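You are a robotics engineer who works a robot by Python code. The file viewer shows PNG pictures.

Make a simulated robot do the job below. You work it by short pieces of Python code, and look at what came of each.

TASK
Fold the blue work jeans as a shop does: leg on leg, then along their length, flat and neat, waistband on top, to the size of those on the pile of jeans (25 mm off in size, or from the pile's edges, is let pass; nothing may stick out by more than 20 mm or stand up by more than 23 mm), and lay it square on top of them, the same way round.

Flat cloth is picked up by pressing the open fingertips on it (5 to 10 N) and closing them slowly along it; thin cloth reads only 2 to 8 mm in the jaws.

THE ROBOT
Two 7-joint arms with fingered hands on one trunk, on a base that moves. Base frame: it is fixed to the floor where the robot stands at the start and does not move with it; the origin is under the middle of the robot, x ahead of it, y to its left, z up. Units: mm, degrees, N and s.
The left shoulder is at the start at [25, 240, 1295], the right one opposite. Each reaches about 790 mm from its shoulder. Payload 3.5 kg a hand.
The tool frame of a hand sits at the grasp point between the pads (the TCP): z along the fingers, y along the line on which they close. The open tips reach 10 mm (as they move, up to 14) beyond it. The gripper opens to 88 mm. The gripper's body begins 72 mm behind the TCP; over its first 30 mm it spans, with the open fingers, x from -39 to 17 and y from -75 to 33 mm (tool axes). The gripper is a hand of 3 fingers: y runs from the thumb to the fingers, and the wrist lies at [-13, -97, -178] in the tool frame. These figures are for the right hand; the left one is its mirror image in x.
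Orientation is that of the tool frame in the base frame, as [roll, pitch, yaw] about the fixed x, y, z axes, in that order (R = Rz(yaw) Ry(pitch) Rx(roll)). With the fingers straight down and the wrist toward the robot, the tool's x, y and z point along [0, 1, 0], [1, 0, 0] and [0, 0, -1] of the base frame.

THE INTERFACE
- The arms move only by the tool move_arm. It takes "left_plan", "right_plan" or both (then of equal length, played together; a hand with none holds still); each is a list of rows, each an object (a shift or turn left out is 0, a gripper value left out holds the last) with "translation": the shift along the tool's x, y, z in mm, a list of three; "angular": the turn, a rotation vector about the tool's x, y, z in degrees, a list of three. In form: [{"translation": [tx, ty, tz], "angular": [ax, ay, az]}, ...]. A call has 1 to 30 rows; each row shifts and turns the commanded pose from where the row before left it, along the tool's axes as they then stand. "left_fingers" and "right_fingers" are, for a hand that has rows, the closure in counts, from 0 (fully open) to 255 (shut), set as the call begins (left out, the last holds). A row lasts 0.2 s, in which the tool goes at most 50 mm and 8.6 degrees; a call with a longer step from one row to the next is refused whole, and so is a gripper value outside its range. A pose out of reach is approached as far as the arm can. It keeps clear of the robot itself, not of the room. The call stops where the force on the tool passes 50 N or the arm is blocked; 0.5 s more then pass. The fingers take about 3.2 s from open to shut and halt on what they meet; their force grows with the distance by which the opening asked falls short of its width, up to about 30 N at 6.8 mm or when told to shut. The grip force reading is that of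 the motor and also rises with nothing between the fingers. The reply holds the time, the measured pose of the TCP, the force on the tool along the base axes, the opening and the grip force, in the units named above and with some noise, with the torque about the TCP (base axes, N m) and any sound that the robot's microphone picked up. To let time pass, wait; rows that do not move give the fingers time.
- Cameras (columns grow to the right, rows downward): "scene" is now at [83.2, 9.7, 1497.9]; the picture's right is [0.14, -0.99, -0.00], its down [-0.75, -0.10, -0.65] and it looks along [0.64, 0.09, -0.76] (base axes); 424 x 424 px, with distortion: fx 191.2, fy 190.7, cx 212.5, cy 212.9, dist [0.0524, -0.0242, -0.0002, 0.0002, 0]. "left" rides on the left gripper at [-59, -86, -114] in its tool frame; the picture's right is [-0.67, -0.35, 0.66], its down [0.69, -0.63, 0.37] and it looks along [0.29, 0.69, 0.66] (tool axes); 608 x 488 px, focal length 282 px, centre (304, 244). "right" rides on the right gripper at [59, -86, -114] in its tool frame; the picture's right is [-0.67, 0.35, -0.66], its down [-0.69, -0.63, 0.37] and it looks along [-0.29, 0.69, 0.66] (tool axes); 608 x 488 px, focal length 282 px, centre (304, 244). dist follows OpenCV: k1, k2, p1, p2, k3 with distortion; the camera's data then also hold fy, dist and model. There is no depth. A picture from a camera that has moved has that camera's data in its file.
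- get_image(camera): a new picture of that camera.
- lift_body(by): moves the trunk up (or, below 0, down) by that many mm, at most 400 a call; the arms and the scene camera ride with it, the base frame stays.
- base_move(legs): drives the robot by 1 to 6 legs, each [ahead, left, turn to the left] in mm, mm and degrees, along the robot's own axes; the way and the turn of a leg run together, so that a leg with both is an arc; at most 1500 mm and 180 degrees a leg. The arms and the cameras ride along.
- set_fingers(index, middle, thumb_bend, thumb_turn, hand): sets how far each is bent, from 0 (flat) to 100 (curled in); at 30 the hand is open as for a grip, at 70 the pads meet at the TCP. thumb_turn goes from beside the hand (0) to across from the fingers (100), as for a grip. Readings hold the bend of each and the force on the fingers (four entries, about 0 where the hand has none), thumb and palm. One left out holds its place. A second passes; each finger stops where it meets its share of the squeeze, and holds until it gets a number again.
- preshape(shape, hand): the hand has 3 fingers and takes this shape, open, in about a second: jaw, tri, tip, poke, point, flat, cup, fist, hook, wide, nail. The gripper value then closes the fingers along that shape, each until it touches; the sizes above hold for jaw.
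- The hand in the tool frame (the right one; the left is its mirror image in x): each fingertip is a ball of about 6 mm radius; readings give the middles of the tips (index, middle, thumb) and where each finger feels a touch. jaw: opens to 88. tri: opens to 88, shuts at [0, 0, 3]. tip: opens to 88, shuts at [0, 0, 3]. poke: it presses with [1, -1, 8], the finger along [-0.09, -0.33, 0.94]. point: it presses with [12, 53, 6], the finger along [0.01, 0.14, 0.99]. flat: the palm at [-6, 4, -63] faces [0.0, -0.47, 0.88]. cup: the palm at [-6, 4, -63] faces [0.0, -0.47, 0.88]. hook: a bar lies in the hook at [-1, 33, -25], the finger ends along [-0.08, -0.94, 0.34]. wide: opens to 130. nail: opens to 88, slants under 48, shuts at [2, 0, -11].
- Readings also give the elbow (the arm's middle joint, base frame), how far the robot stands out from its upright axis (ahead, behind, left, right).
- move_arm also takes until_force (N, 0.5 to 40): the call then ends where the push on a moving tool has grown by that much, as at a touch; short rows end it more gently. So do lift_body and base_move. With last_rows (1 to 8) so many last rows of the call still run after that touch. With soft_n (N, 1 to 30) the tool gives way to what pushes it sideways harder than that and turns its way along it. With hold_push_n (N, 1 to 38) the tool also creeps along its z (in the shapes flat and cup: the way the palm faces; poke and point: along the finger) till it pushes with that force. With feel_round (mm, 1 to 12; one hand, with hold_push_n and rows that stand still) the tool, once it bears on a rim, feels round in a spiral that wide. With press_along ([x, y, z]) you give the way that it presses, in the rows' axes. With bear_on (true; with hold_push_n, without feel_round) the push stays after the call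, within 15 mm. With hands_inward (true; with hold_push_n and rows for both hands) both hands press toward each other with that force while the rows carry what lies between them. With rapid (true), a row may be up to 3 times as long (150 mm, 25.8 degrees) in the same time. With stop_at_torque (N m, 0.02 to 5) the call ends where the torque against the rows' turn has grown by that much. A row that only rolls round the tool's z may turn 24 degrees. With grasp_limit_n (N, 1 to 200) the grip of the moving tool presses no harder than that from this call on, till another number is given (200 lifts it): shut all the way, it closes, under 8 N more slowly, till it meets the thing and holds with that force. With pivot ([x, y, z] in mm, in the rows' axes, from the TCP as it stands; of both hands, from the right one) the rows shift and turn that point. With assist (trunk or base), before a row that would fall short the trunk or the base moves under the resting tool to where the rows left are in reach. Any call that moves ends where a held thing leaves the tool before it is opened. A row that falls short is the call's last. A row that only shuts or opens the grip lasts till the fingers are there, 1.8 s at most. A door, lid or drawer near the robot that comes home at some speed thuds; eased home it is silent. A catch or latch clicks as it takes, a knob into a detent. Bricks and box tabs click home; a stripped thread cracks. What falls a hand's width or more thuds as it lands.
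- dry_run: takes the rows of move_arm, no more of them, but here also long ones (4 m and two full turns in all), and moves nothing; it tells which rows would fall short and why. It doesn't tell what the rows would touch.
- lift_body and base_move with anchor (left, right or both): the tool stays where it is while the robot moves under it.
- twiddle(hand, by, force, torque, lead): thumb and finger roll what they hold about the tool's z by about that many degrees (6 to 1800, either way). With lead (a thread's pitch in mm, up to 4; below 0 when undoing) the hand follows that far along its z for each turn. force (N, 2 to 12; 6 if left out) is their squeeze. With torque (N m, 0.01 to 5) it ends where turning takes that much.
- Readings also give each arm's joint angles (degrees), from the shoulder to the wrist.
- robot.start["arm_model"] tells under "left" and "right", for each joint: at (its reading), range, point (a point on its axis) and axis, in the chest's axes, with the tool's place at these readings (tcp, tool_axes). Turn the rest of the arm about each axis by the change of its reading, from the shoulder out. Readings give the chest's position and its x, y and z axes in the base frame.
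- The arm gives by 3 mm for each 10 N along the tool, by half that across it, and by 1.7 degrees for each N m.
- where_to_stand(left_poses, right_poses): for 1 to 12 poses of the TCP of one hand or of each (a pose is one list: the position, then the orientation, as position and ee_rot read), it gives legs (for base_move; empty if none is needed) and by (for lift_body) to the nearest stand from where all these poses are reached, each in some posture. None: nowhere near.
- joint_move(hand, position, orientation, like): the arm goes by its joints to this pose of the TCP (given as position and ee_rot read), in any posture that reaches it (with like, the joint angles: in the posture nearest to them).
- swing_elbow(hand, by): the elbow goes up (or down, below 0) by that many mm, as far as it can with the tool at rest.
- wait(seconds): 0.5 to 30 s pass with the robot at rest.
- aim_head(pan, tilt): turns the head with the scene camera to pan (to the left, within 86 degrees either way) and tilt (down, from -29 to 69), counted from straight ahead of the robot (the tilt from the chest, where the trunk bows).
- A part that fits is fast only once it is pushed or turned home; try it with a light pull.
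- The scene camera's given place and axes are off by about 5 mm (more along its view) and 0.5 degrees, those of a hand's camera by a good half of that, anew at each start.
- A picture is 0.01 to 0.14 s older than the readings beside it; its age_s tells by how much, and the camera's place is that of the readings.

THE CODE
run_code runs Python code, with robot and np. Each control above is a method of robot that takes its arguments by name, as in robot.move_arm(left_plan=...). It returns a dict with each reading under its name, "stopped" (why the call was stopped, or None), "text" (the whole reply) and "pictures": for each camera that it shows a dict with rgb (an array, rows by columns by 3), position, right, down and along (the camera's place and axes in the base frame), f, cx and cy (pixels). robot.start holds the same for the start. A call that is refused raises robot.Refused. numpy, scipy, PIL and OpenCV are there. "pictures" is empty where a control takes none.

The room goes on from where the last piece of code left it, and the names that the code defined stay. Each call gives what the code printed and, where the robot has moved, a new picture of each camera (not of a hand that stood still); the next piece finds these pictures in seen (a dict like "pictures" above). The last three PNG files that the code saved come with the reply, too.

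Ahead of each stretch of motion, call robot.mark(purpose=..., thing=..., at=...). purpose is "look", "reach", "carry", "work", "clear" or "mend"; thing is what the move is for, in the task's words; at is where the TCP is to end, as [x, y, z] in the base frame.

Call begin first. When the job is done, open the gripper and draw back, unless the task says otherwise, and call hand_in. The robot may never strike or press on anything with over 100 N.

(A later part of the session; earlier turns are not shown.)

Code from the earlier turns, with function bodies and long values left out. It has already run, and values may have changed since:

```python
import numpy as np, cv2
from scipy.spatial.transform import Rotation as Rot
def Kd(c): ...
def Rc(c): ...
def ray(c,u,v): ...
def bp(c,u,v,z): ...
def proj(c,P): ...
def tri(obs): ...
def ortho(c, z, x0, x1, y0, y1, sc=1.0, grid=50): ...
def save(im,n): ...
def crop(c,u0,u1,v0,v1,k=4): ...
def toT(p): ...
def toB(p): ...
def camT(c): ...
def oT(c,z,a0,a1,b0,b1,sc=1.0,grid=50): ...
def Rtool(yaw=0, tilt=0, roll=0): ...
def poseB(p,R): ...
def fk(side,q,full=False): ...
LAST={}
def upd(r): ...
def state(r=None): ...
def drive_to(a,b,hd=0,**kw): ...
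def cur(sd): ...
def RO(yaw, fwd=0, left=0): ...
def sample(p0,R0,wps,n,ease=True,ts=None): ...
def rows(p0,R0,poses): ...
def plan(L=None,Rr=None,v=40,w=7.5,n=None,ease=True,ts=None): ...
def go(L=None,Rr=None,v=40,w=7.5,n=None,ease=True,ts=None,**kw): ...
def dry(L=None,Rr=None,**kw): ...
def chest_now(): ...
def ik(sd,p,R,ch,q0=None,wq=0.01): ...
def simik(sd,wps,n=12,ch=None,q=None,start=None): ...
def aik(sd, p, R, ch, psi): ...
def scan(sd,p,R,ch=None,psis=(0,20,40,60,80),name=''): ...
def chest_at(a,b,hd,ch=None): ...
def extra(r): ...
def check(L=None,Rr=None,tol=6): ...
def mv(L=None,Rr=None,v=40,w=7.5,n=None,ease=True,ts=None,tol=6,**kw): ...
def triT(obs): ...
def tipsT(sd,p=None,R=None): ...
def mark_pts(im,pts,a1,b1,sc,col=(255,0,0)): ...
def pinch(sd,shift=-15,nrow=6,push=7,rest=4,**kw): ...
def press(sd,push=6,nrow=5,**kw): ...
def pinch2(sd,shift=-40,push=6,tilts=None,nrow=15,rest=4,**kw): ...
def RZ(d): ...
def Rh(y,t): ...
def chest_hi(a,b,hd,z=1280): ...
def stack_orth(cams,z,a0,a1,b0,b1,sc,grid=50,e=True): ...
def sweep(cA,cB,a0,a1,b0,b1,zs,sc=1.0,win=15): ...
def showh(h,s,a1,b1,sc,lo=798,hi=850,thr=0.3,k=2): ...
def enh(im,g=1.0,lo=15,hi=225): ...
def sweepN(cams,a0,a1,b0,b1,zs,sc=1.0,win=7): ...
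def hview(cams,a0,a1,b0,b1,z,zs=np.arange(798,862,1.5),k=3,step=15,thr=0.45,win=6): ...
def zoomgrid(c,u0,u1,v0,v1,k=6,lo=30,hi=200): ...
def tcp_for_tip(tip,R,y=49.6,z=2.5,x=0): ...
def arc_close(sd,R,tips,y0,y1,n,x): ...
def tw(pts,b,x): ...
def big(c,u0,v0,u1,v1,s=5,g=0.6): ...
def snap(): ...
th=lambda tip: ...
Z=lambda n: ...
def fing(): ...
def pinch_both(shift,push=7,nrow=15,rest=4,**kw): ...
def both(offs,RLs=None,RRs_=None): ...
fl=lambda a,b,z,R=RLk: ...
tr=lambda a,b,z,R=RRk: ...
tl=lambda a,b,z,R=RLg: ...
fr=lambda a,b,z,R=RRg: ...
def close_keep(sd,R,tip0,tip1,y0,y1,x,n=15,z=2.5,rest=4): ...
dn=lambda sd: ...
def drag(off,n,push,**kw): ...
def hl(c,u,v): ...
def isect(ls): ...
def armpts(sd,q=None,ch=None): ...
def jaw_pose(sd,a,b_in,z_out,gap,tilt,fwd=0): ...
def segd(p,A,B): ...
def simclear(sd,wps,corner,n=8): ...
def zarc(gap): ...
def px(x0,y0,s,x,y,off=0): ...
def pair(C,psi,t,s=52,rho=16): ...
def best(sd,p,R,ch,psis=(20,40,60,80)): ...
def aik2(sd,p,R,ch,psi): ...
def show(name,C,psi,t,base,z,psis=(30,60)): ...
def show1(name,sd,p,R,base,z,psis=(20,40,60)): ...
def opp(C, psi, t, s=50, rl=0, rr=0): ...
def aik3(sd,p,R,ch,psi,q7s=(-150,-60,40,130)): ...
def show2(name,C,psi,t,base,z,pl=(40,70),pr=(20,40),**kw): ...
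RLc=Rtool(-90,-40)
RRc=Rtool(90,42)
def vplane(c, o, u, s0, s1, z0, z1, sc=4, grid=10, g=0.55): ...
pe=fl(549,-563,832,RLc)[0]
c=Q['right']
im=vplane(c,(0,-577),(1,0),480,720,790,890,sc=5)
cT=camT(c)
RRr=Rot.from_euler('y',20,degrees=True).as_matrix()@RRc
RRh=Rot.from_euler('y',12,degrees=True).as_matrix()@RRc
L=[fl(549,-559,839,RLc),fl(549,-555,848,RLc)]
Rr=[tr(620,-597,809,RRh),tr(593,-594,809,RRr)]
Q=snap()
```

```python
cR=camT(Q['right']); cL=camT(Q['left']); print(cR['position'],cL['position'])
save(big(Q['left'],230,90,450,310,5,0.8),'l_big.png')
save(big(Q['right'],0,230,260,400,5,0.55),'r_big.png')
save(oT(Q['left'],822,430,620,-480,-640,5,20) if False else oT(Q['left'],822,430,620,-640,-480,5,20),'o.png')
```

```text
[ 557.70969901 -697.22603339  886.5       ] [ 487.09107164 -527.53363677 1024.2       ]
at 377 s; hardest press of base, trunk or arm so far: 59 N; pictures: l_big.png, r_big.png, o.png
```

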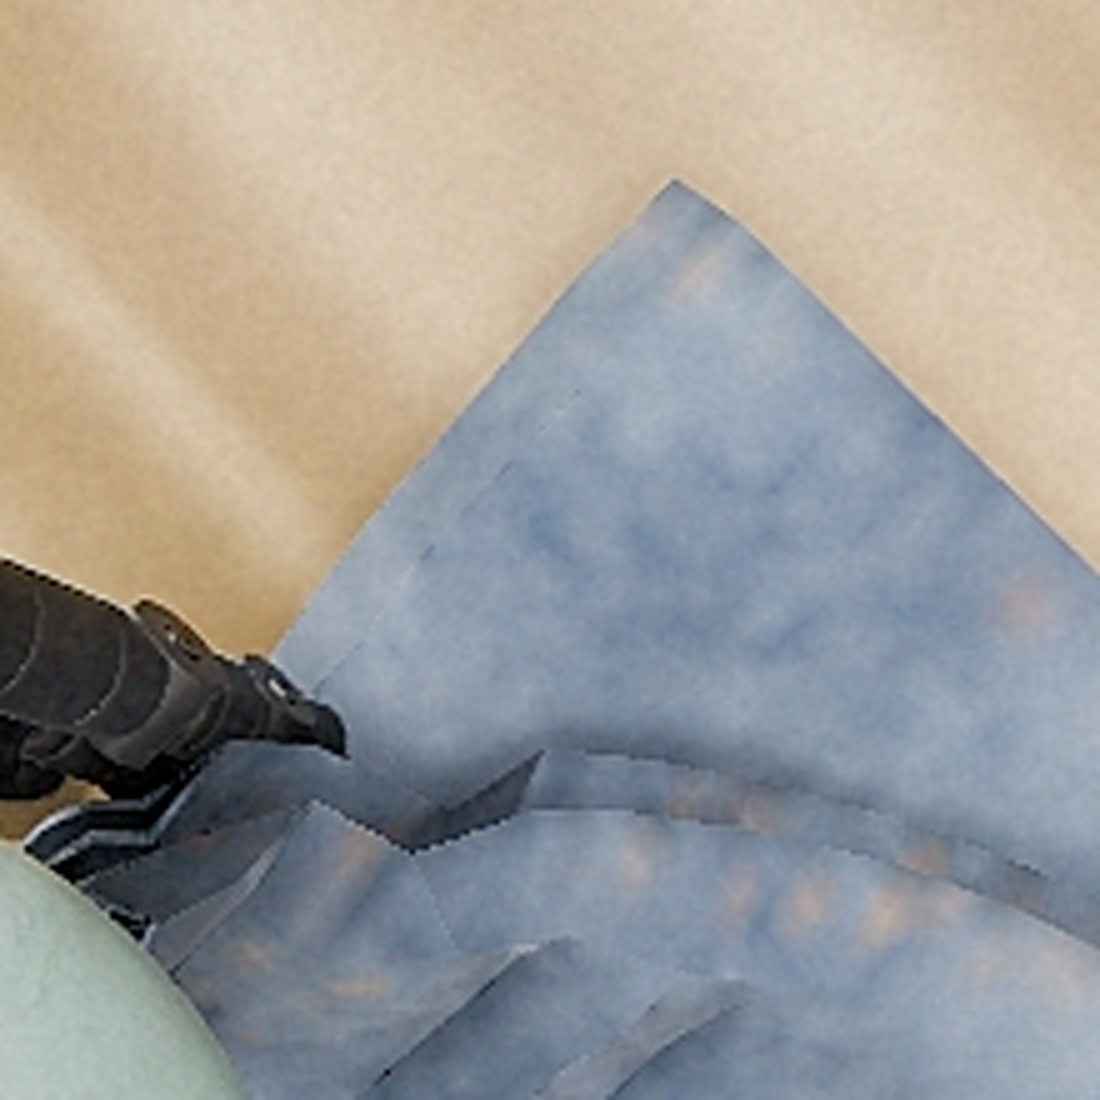

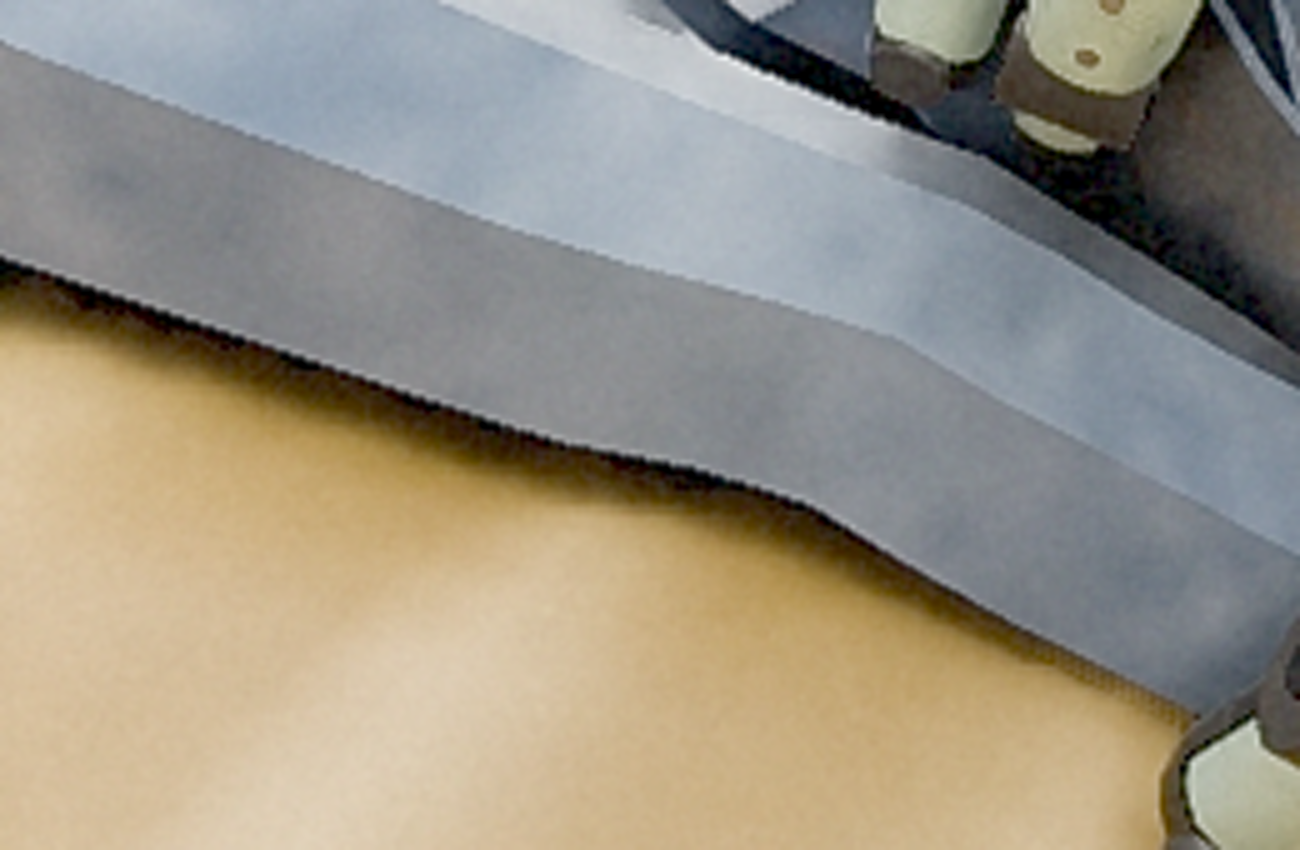

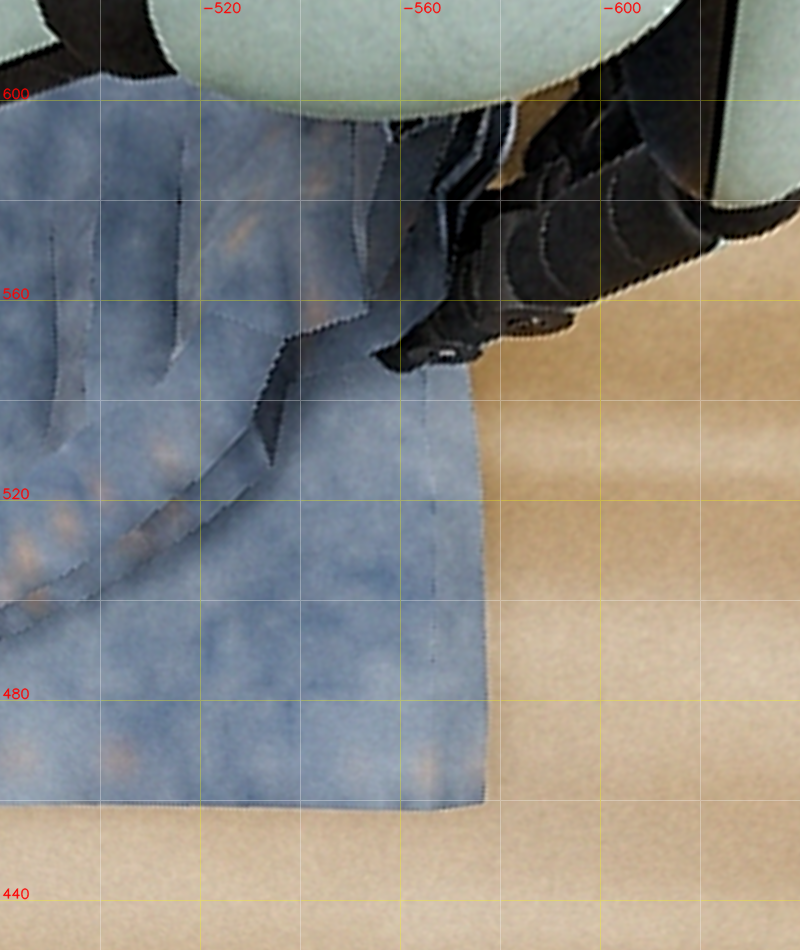

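```python
L=[fl(545,-574,851,RLc),fl(535,-593,840,RLc),fl(531,-594,818,RLc),fl(531,-588,808,RLc)]
robot.mark(purpose='mend',thing='underside of the folded blue jeans',at=[float(x) for x in toB(L[-1][0])])
r=mv(L,None,n=10)
print(np.round(tipsT('left'),1),np.round(tipsT('right'),1), LAST['left_finger forces'])
Q=snap()
save(big(Q['right'],0,150,330,430,4,0.6),'r_big.png')
save(vplane(Q['right'],(0,-574),(1,0),480,720,790,890,sc=5),'vp.png')
save(oT(Q['left'],824,430,620,-640,-480,5,20),'o.png')
```

```text
left T [ 528.1 -552.   842.2] y [-0.   -0.76 -0.64] z [ 0.    0.64 -0.76] F [1.2 0.9 0.1] open 81.4 grip 0.1 q [80.8, 1.4, -78.7, 67.0, 104.0, -101.4, 23.4] elb [ 471. -317. 1096.]
right T [ 604.5 -557.   841.3] y [0.23 0.74 0.63] z [-0.25  0.67 -0.7 ] F [ 0.2 -2.8 -0.5] open 88.0 grip 0.1 q [35.1, 27.0, -22.1, 63.6, 143.6, -92.4, -46.4] elb [ 359. -805.  957.]
t 379.7 base T [ 138.2 -461.5] -0.2 chest T [ 142.1 -458.7 1182.7] chest z ax [ 0.106 -0.002  0.994] out [560.0, 260.0, 310.0, 420.0] trunk [-258.0, 196.0] stopped None
[[ 522.9 -589.   808.2]
 [ 536.7 -588.7  807.4]
 [ 528.7 -513.2  873.9]] [[ 611.  -518.3  874.1]
 [ 624.7 -518.3  867.1]
 [ 592.  -594.1  809.4]] [0.1, 0.0, 0.1, 0.0, 0.0, 0.1]
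at 380 s; hardest press of base, trunk or arm so far: 59 N; pictures: scene, left, r_big.png, vp.png, o.png
```

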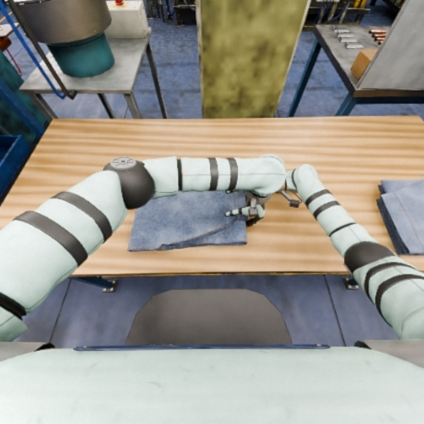

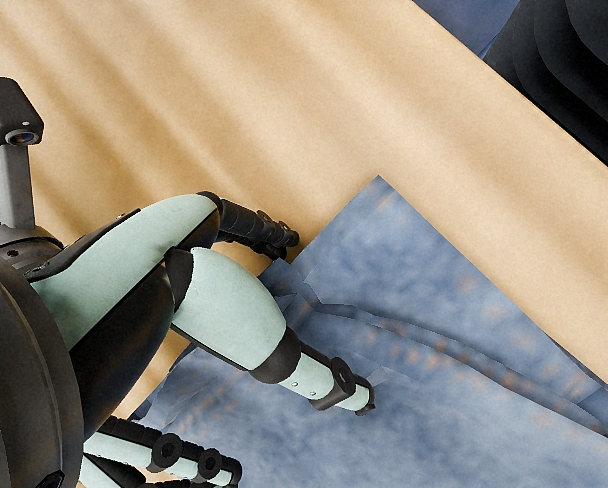

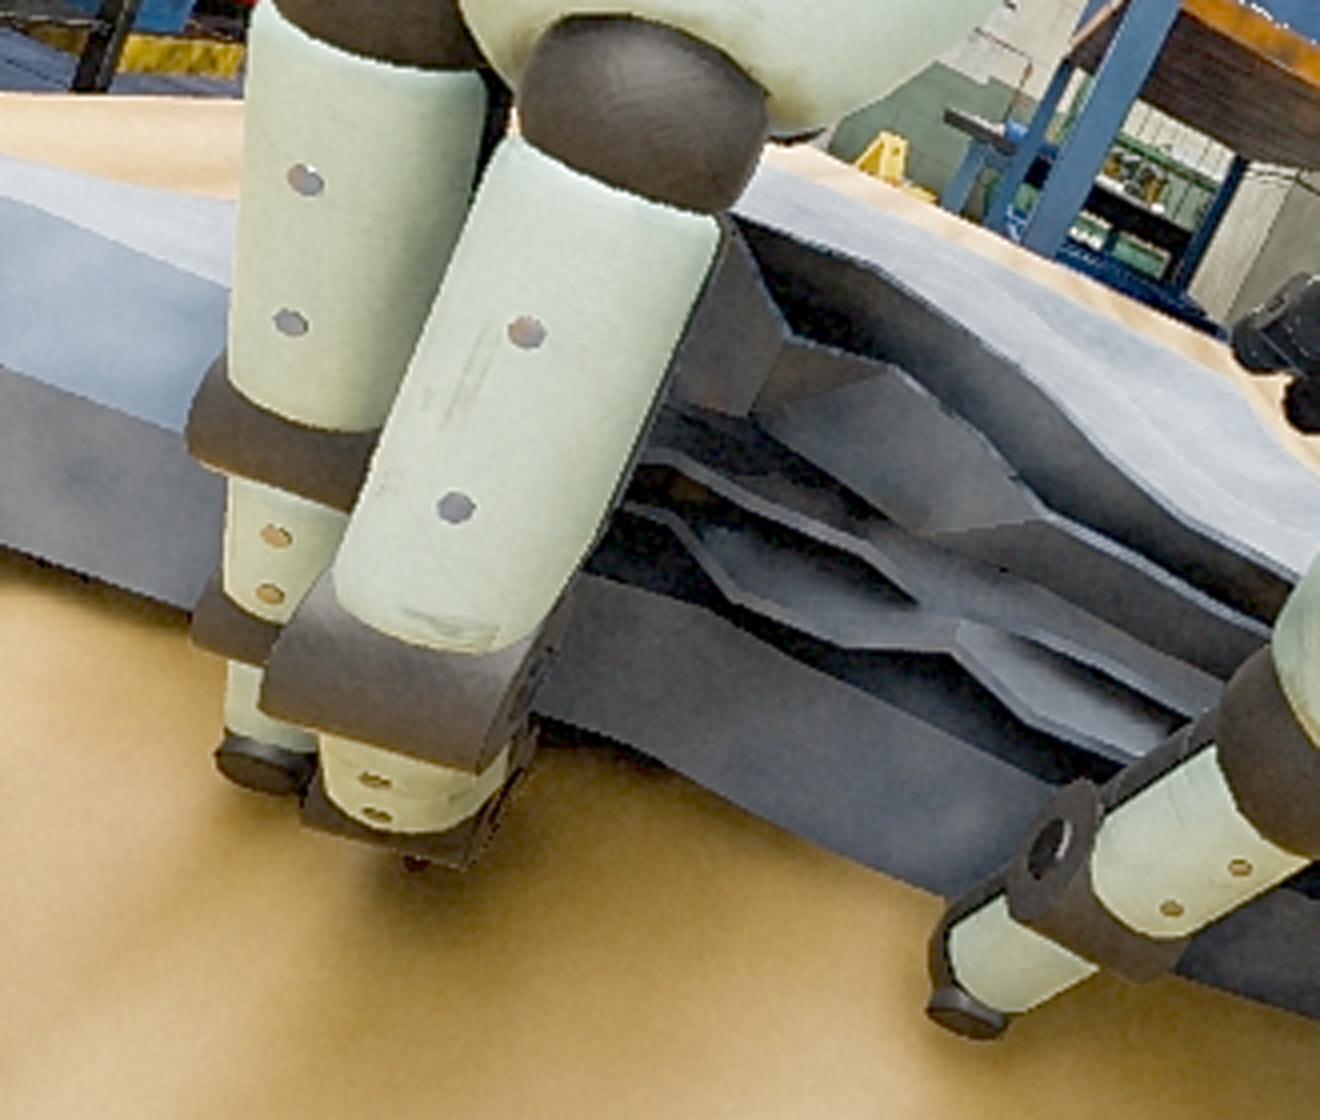

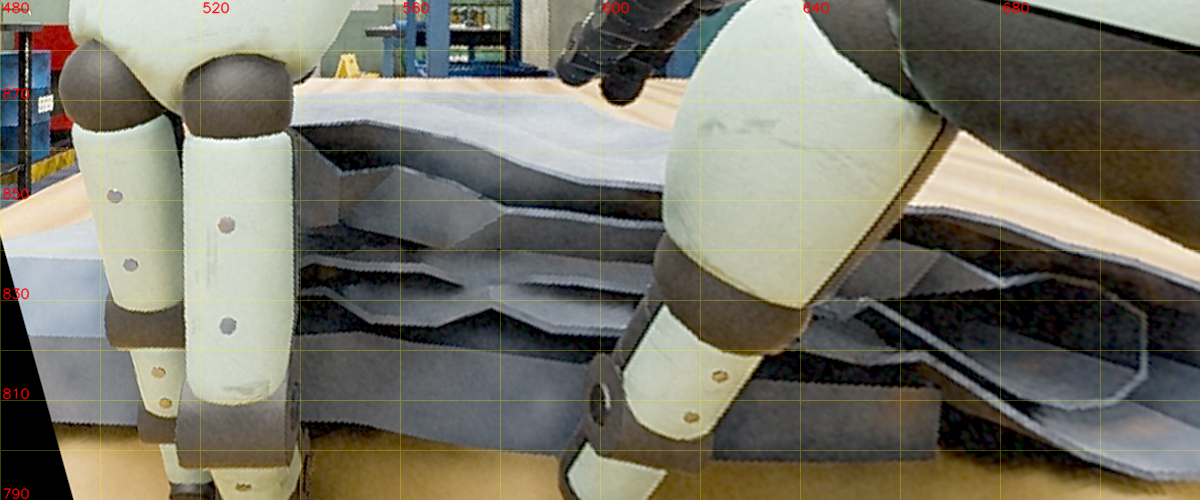

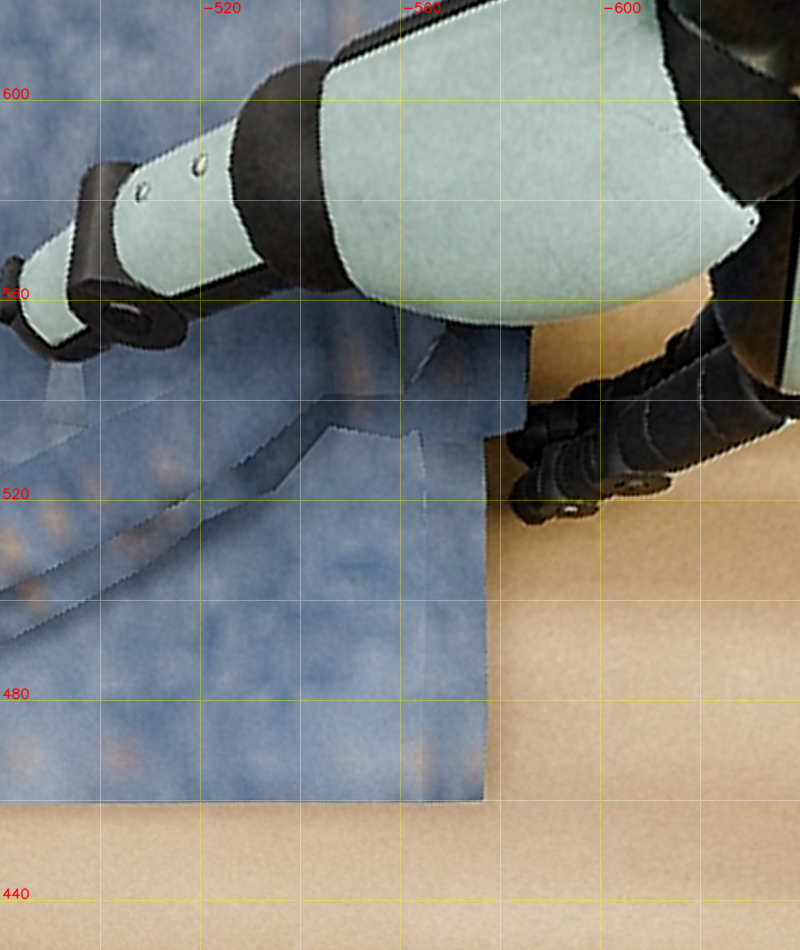

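```python
RRs=Rot.from_euler('z',7,degrees=True).as_matrix()@Rot.from_euler('y',25,degrees=True).as_matrix()@RRc
Rr=[tr(586,-585,808,RRs),tr(585,-572,808,RRs),tr(585,-567,814,RRs),tr(585,-564,824,RRs)]
L=[fl(531,-587,807.5,RLc),fl(531,-586,807.3,RLc),fl(531,-585,807.2,RLc),fl(531,-583,807.2,RLc)]
robot.mark(purpose='mend',thing='underside of the folded blue jeans',at=[float(x) for x in toB(Rr[-1][0])])
r=mv(L,Rr,n=10)
print(np.round(tipsT('left'),1),np.round(tipsT('right'),1), LAST['left_finger forces'])
Q=snap()
save(big(Q['right'],0,150,330,430,4,0.6),'r_big.png')
save(vplane(Q['right'],(0,-570),(1,0),480,720,790,890,sc=5),'vp.png')
save(oT(Q['left'],830,430,620,-640,-480,5,20),'o.png')
```

```text
left T [ 528.2 -546.6  841.6] y [ 0.   -0.77 -0.64] z [-0.01  0.64 -0.77] F [2.  3.1 1.8] open 81.4 grip 0.1 q [80.5, 2.9, -78.7, 69.0, 103.8, -101.1, 24.2] elb [ 474. -309. 1094.]
right T [ 595.  -526.5  855. ] y [0.19 0.77 0.6 ] z [-0.4   0.62 -0.67] F [ 0.5 -1.4 -3.4] open 83.2 grip 0.1 q [40.0, 23.0, -23.2, 59.8, 145.1, -100.7, -37.4] elb [ 381. -779.  963.]
t 382.5 base T [ 138.2 -461.5] -0.2 chest T [ 142.5 -458.8 1182. ] chest z ax [ 0.107 -0.002  0.994] out [580.0, 260.0, 310.0, 390.0] trunk [-258.0, 196.0] stopped None
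[[ 523.4 -583.9  807.8]
 [ 537.2 -583.4  807.1]
 [ 528.5 -507.6  873.1]] [[ 599.1 -486.9  887. ]
 [ 612.  -485.1  878.7]
 [ 584.7 -565.4  824.5]] [0.1, 0.0, 0.0, 0.1, 0.0, 0.0]
at 383 s; hardest press of base, trunk or arm so far: 59 N; pictures: scene, right, left, r_big.png, vp.png, o.png
```

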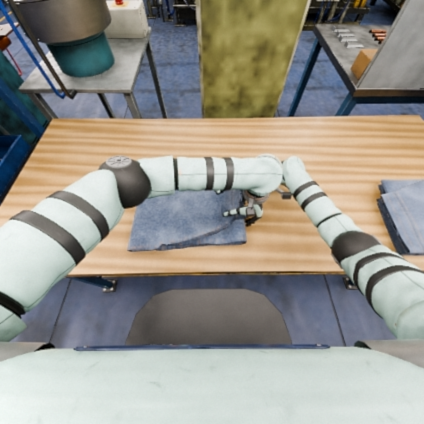

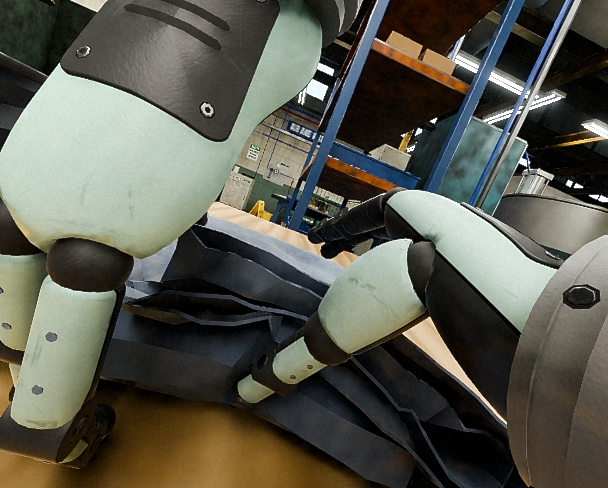

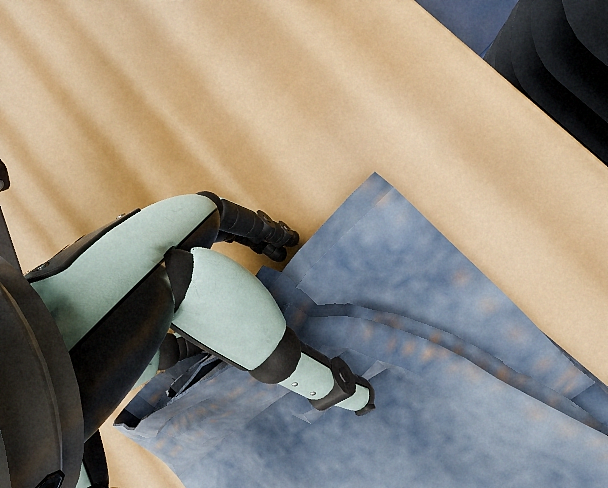

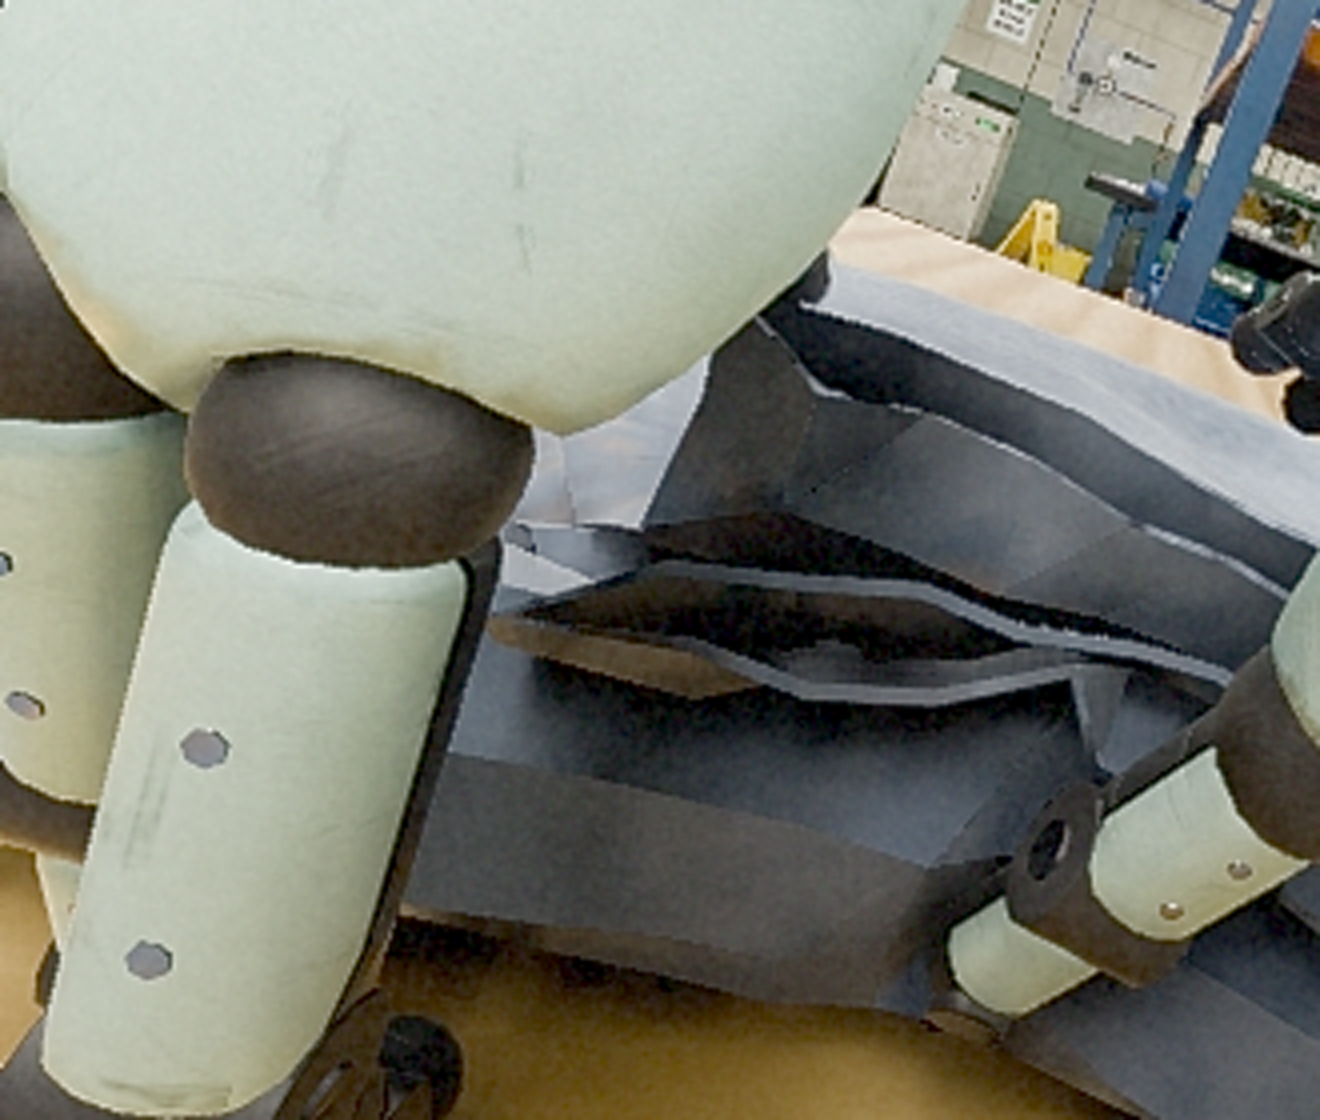

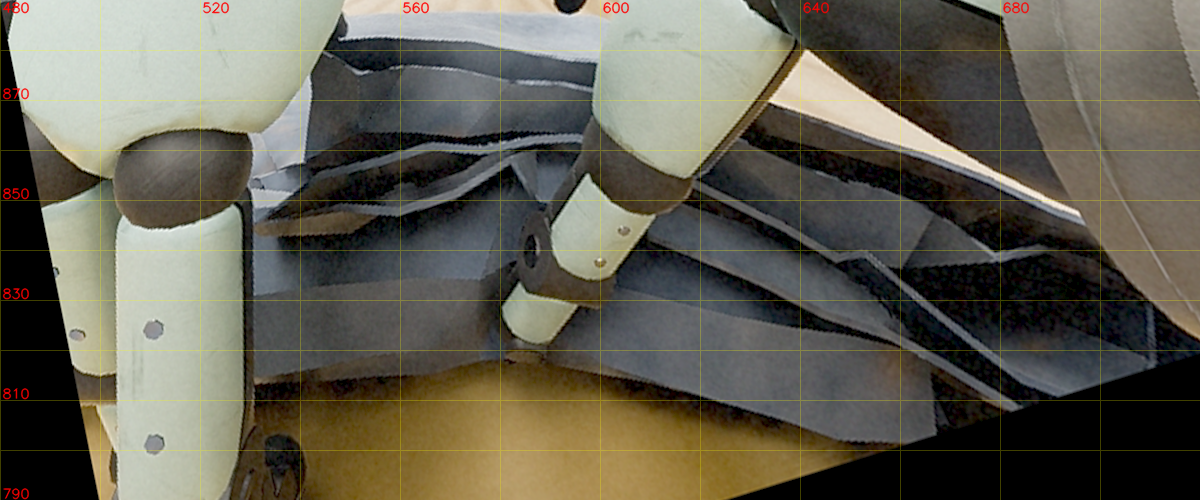

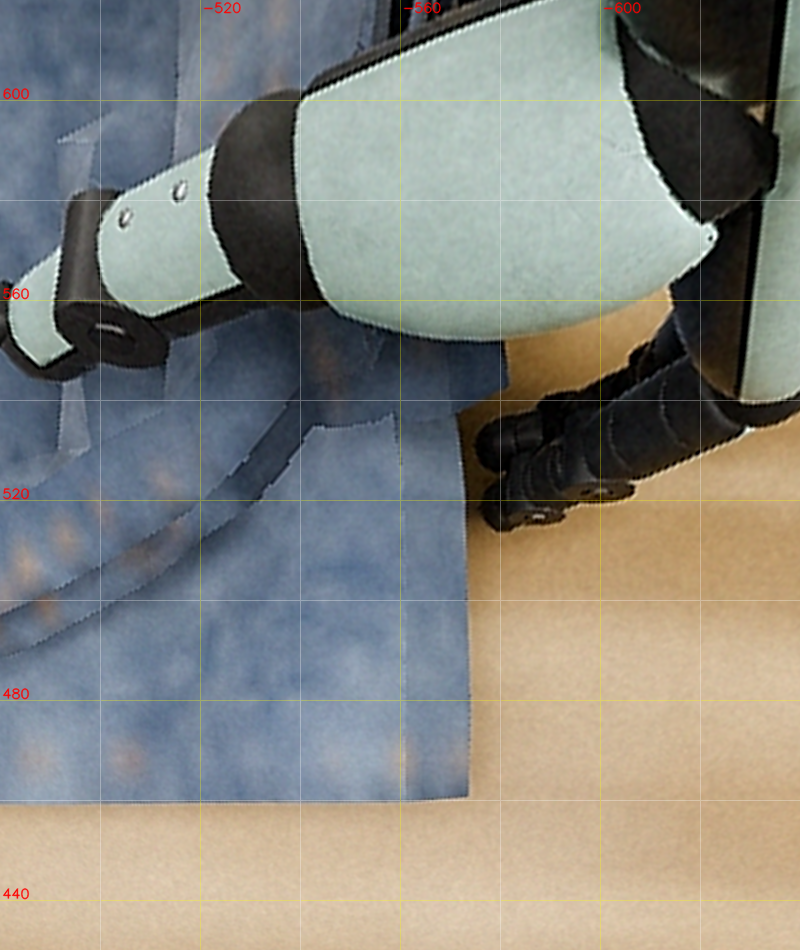

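```python
L=[fl(531,-565,807.5,RLc),fl(532,-548,808,RLc),fl(533,-542,814,RLc),fl(535,-539,826,RLc),fl(536,-536,836,RLc),fl(537,-535,838,RLc)]
Rr=[tr(585,-564,824,RRs),tr(585,-564,824,RRs),tr(585,-564,824,RRs),tr(586,-567,822,RRs),tr(588,-574,814,RRs),tr(590,-568,809.5,RRs)]
robot.mark(purpose='reach',thing='underside of the folded blue jeans',at=[float(x) for x in toB(L[-1][0])])
r=mv(L,Rr,n=14,ts=[1/6,2/6,3/6,4/6,5/6,1])
print(np.round(tipsT('left'),1),np.round(tipsT('right'),1), LAST['left_finger forces'])
Q=snap()
save(big(Q['right'],0,150,330,430,4,0.6),'r_big.png')
save(vplane(Q['right'],(0,-570),(1,0),480,720,790,890,sc=5),'vp.png')
save(oT(Q['left'],845,430,620,-640,-480,5,20),'o.png')
```

```text
Traceback (most recent call last):
  File "code156", line 4, in <module>
    r=mv(L,Rr,n=14,ts=[1/6,2/6,3/6,4/6,5/6,1])
  File "code17", line 14, in mv
    pl=plan(L,Rr,v,w,n,ease,ts); d=robot.dry_run(**pl)
  File "code11", line 28, in plan
    pl={k+'_plan':rows(*cur(k),sample(*cur(k),x,m,ease,ts)) for k,x in W.items()}
                               ~~~~~~^^^^^^^^^^^^^^^^^^^^^
  File "code11", line 18, in sample
    pp=PchipInterpolator(ts,P)(u); rr=Slerp(ts,Rs)(u).as_matrix()
       ~~~~~~~~~~~~~~~~~^^^^^^
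ValueError: The length of `y` along `axis`=0 doesn't match the length of `x`
at 383 s; hardest press of base, trunk or arm so far: 59 N; pictures: none, as the robot has not moved
```

```python
r=mv(L,Rr,n=14,ts=np.linspace(0,1,7))
print(np.round(tipsT('left'),1),np.round(tipsT('right'),1), LAST['left_finger forces'])
Q=snap()
save(big(Q['right'],0,150,330,430,4,0.6),'r_big.png')
save(vplane(Q['right'],(0,-570),(1,0),480,720,790,890,sc=5),'vp.png')
save(oT(Q['left'],845,430,620,-640,-480,5,20),'o.png')
```

```text
left T [ 534.  -499.5  871.9] y [-0.   -0.76 -0.65] z [-0.    0.65 -0.76] F [-0.   0.5 -0.6] open 78.4 grip 0.0 q [82.1, 13.4, -78.5, 81.9, 108.4, -104.0, 27.6] elb [ 492. -260. 1115.]
right T [ 600.4 -530.3  840.8] y [0.19 0.77 0.61] z [-0.39  0.63 -0.67] F [-1.2 -1.1 -0.5] open 87.0 grip 0.0 q [41.1, 21.8, -22.8, 54.4, 145.5, -102.5, -40.4] elb [ 386. -772.  965.]
t 387.9 base T [ 138.2 -461.5] -0.2 chest T [ 142.5 -458.6 1182. ] chest z ax [ 0.107 -0.002  0.994] out [580.0, 260.0, 300.0, 390.0] trunk [-258.0, 196.0] stopped None
[[ 529.1 -529.4  841. ]
 [ 544.3 -535.6  837.9]
 [ 534.6 -460.8  903.7]] [[ 604.7 -490.8  872.9]
 [ 617.6 -489.1  864.7]
 [ 590.1 -569.1  810.1]] [0.1, 0.1, 0.0, 0.1, 0.0, 0.0]
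at 388 s; hardest press of base, trunk or arm so far: 59 N; pictures: scene, right, left, r_big.png, vp.png, o.png
```

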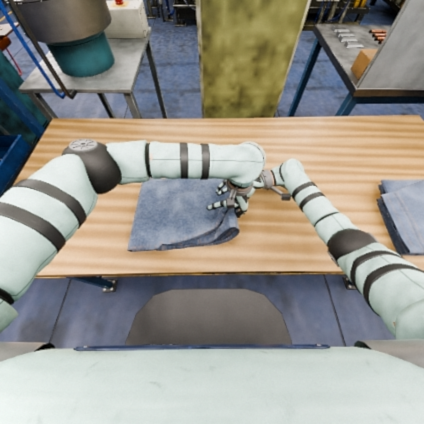

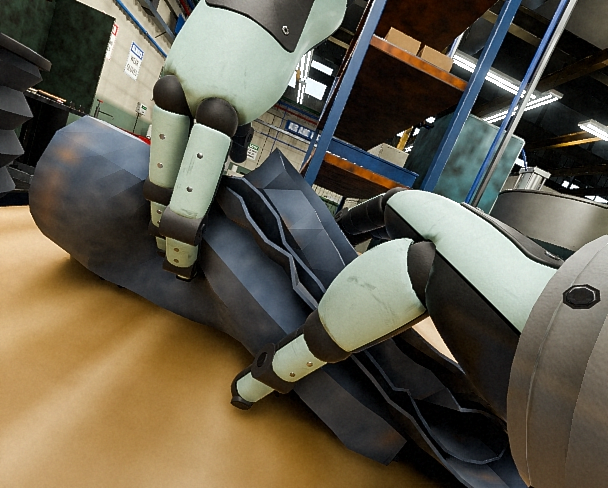

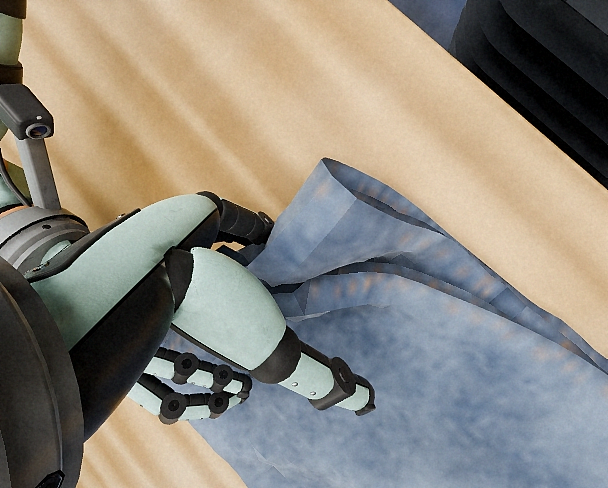

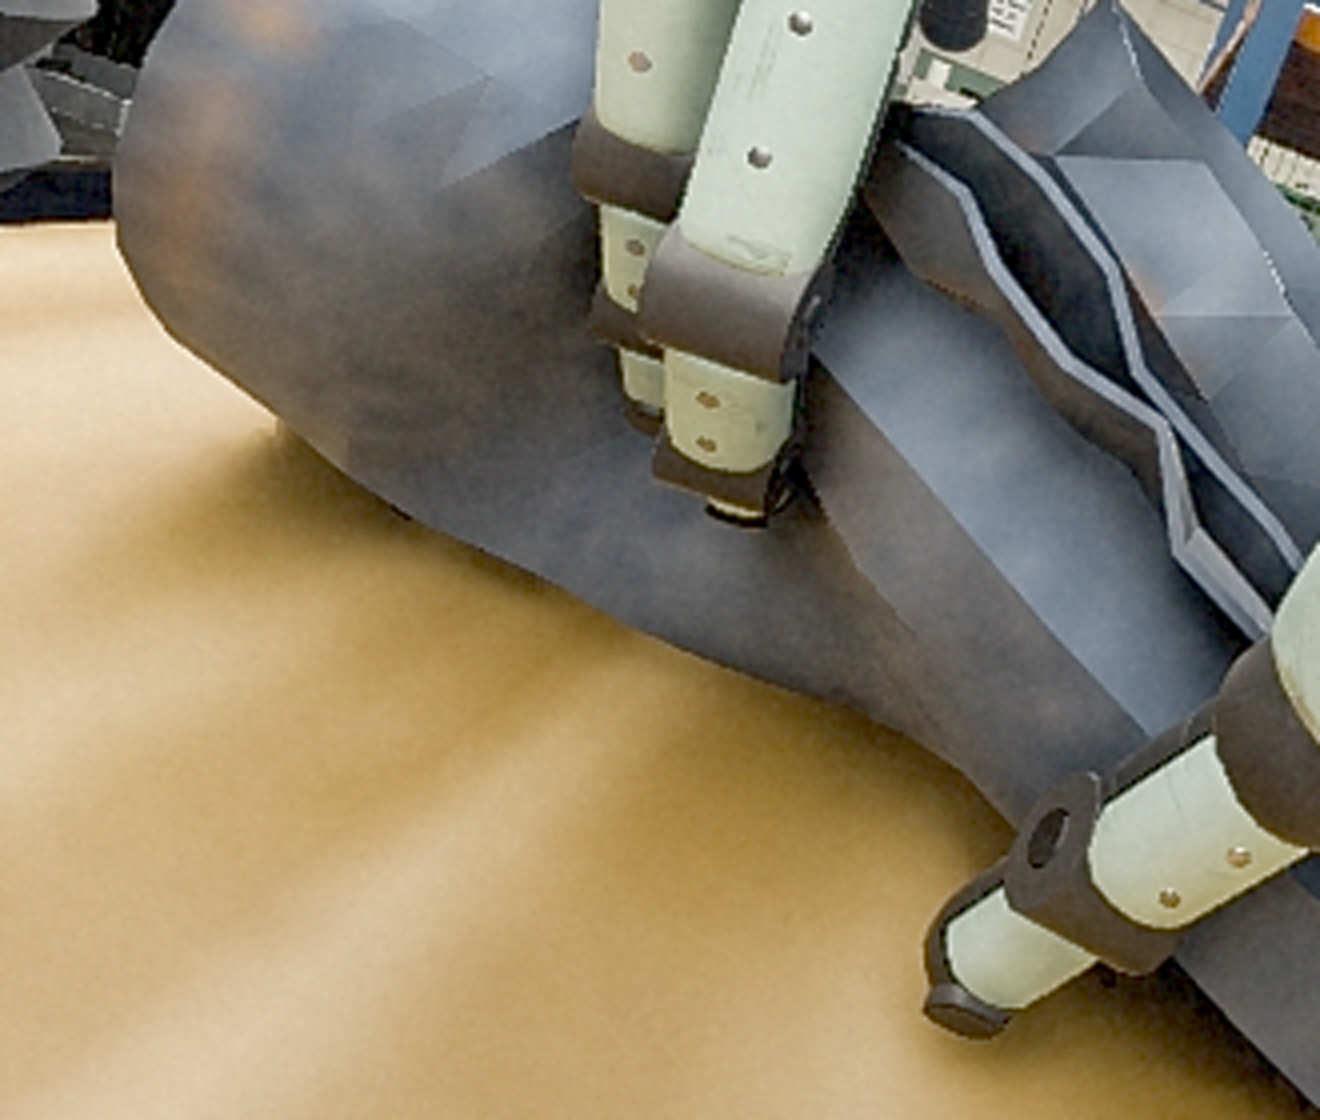

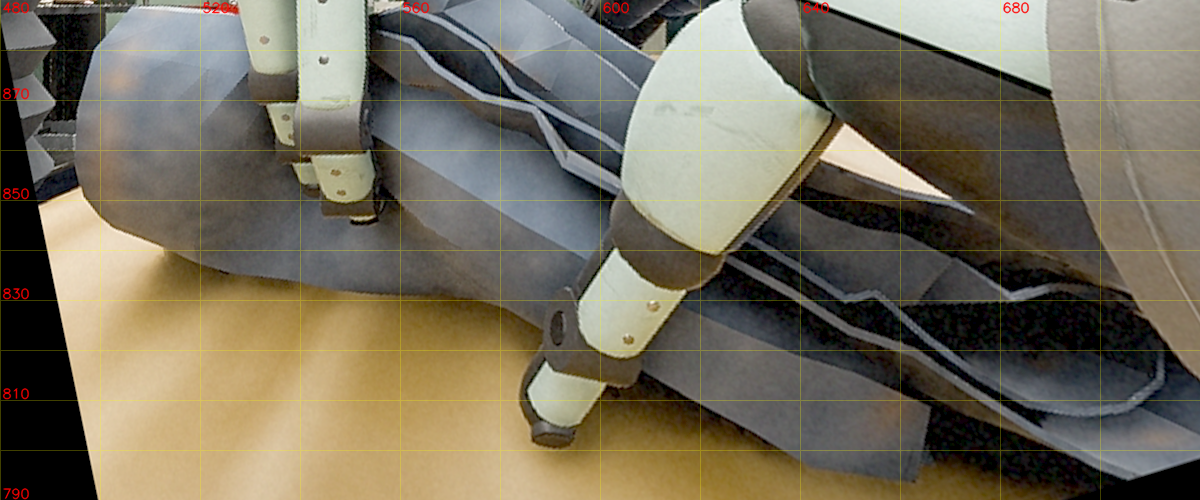

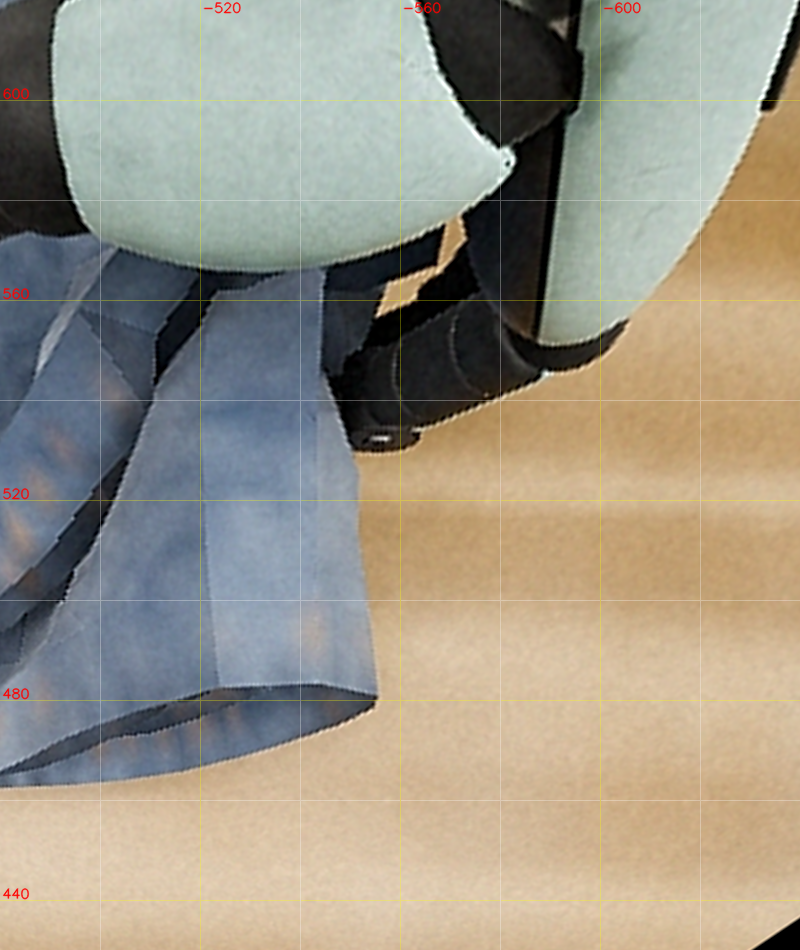

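```python
save(big(Q['left'],200,140,460,400,4,0.75),'l_big.png')
save(big(Q['right'],130,100,530,488,3,0.55),'r_big.png')
save(oT(Q['scene'],825,380,800,-680,-160,2,50),'o.png')
print(camT(Q['left'])['position'],camT(Q['right'])['position'])
```

```text
[ 474.96695603 -508.67373697 1014.2       ] [ 576.0999444  -674.41597257  889.6       ]
at 388 s; hardest press of base, trunk or arm so far: 59 N; pictures: l_big.png, r_big.png, o.png
```

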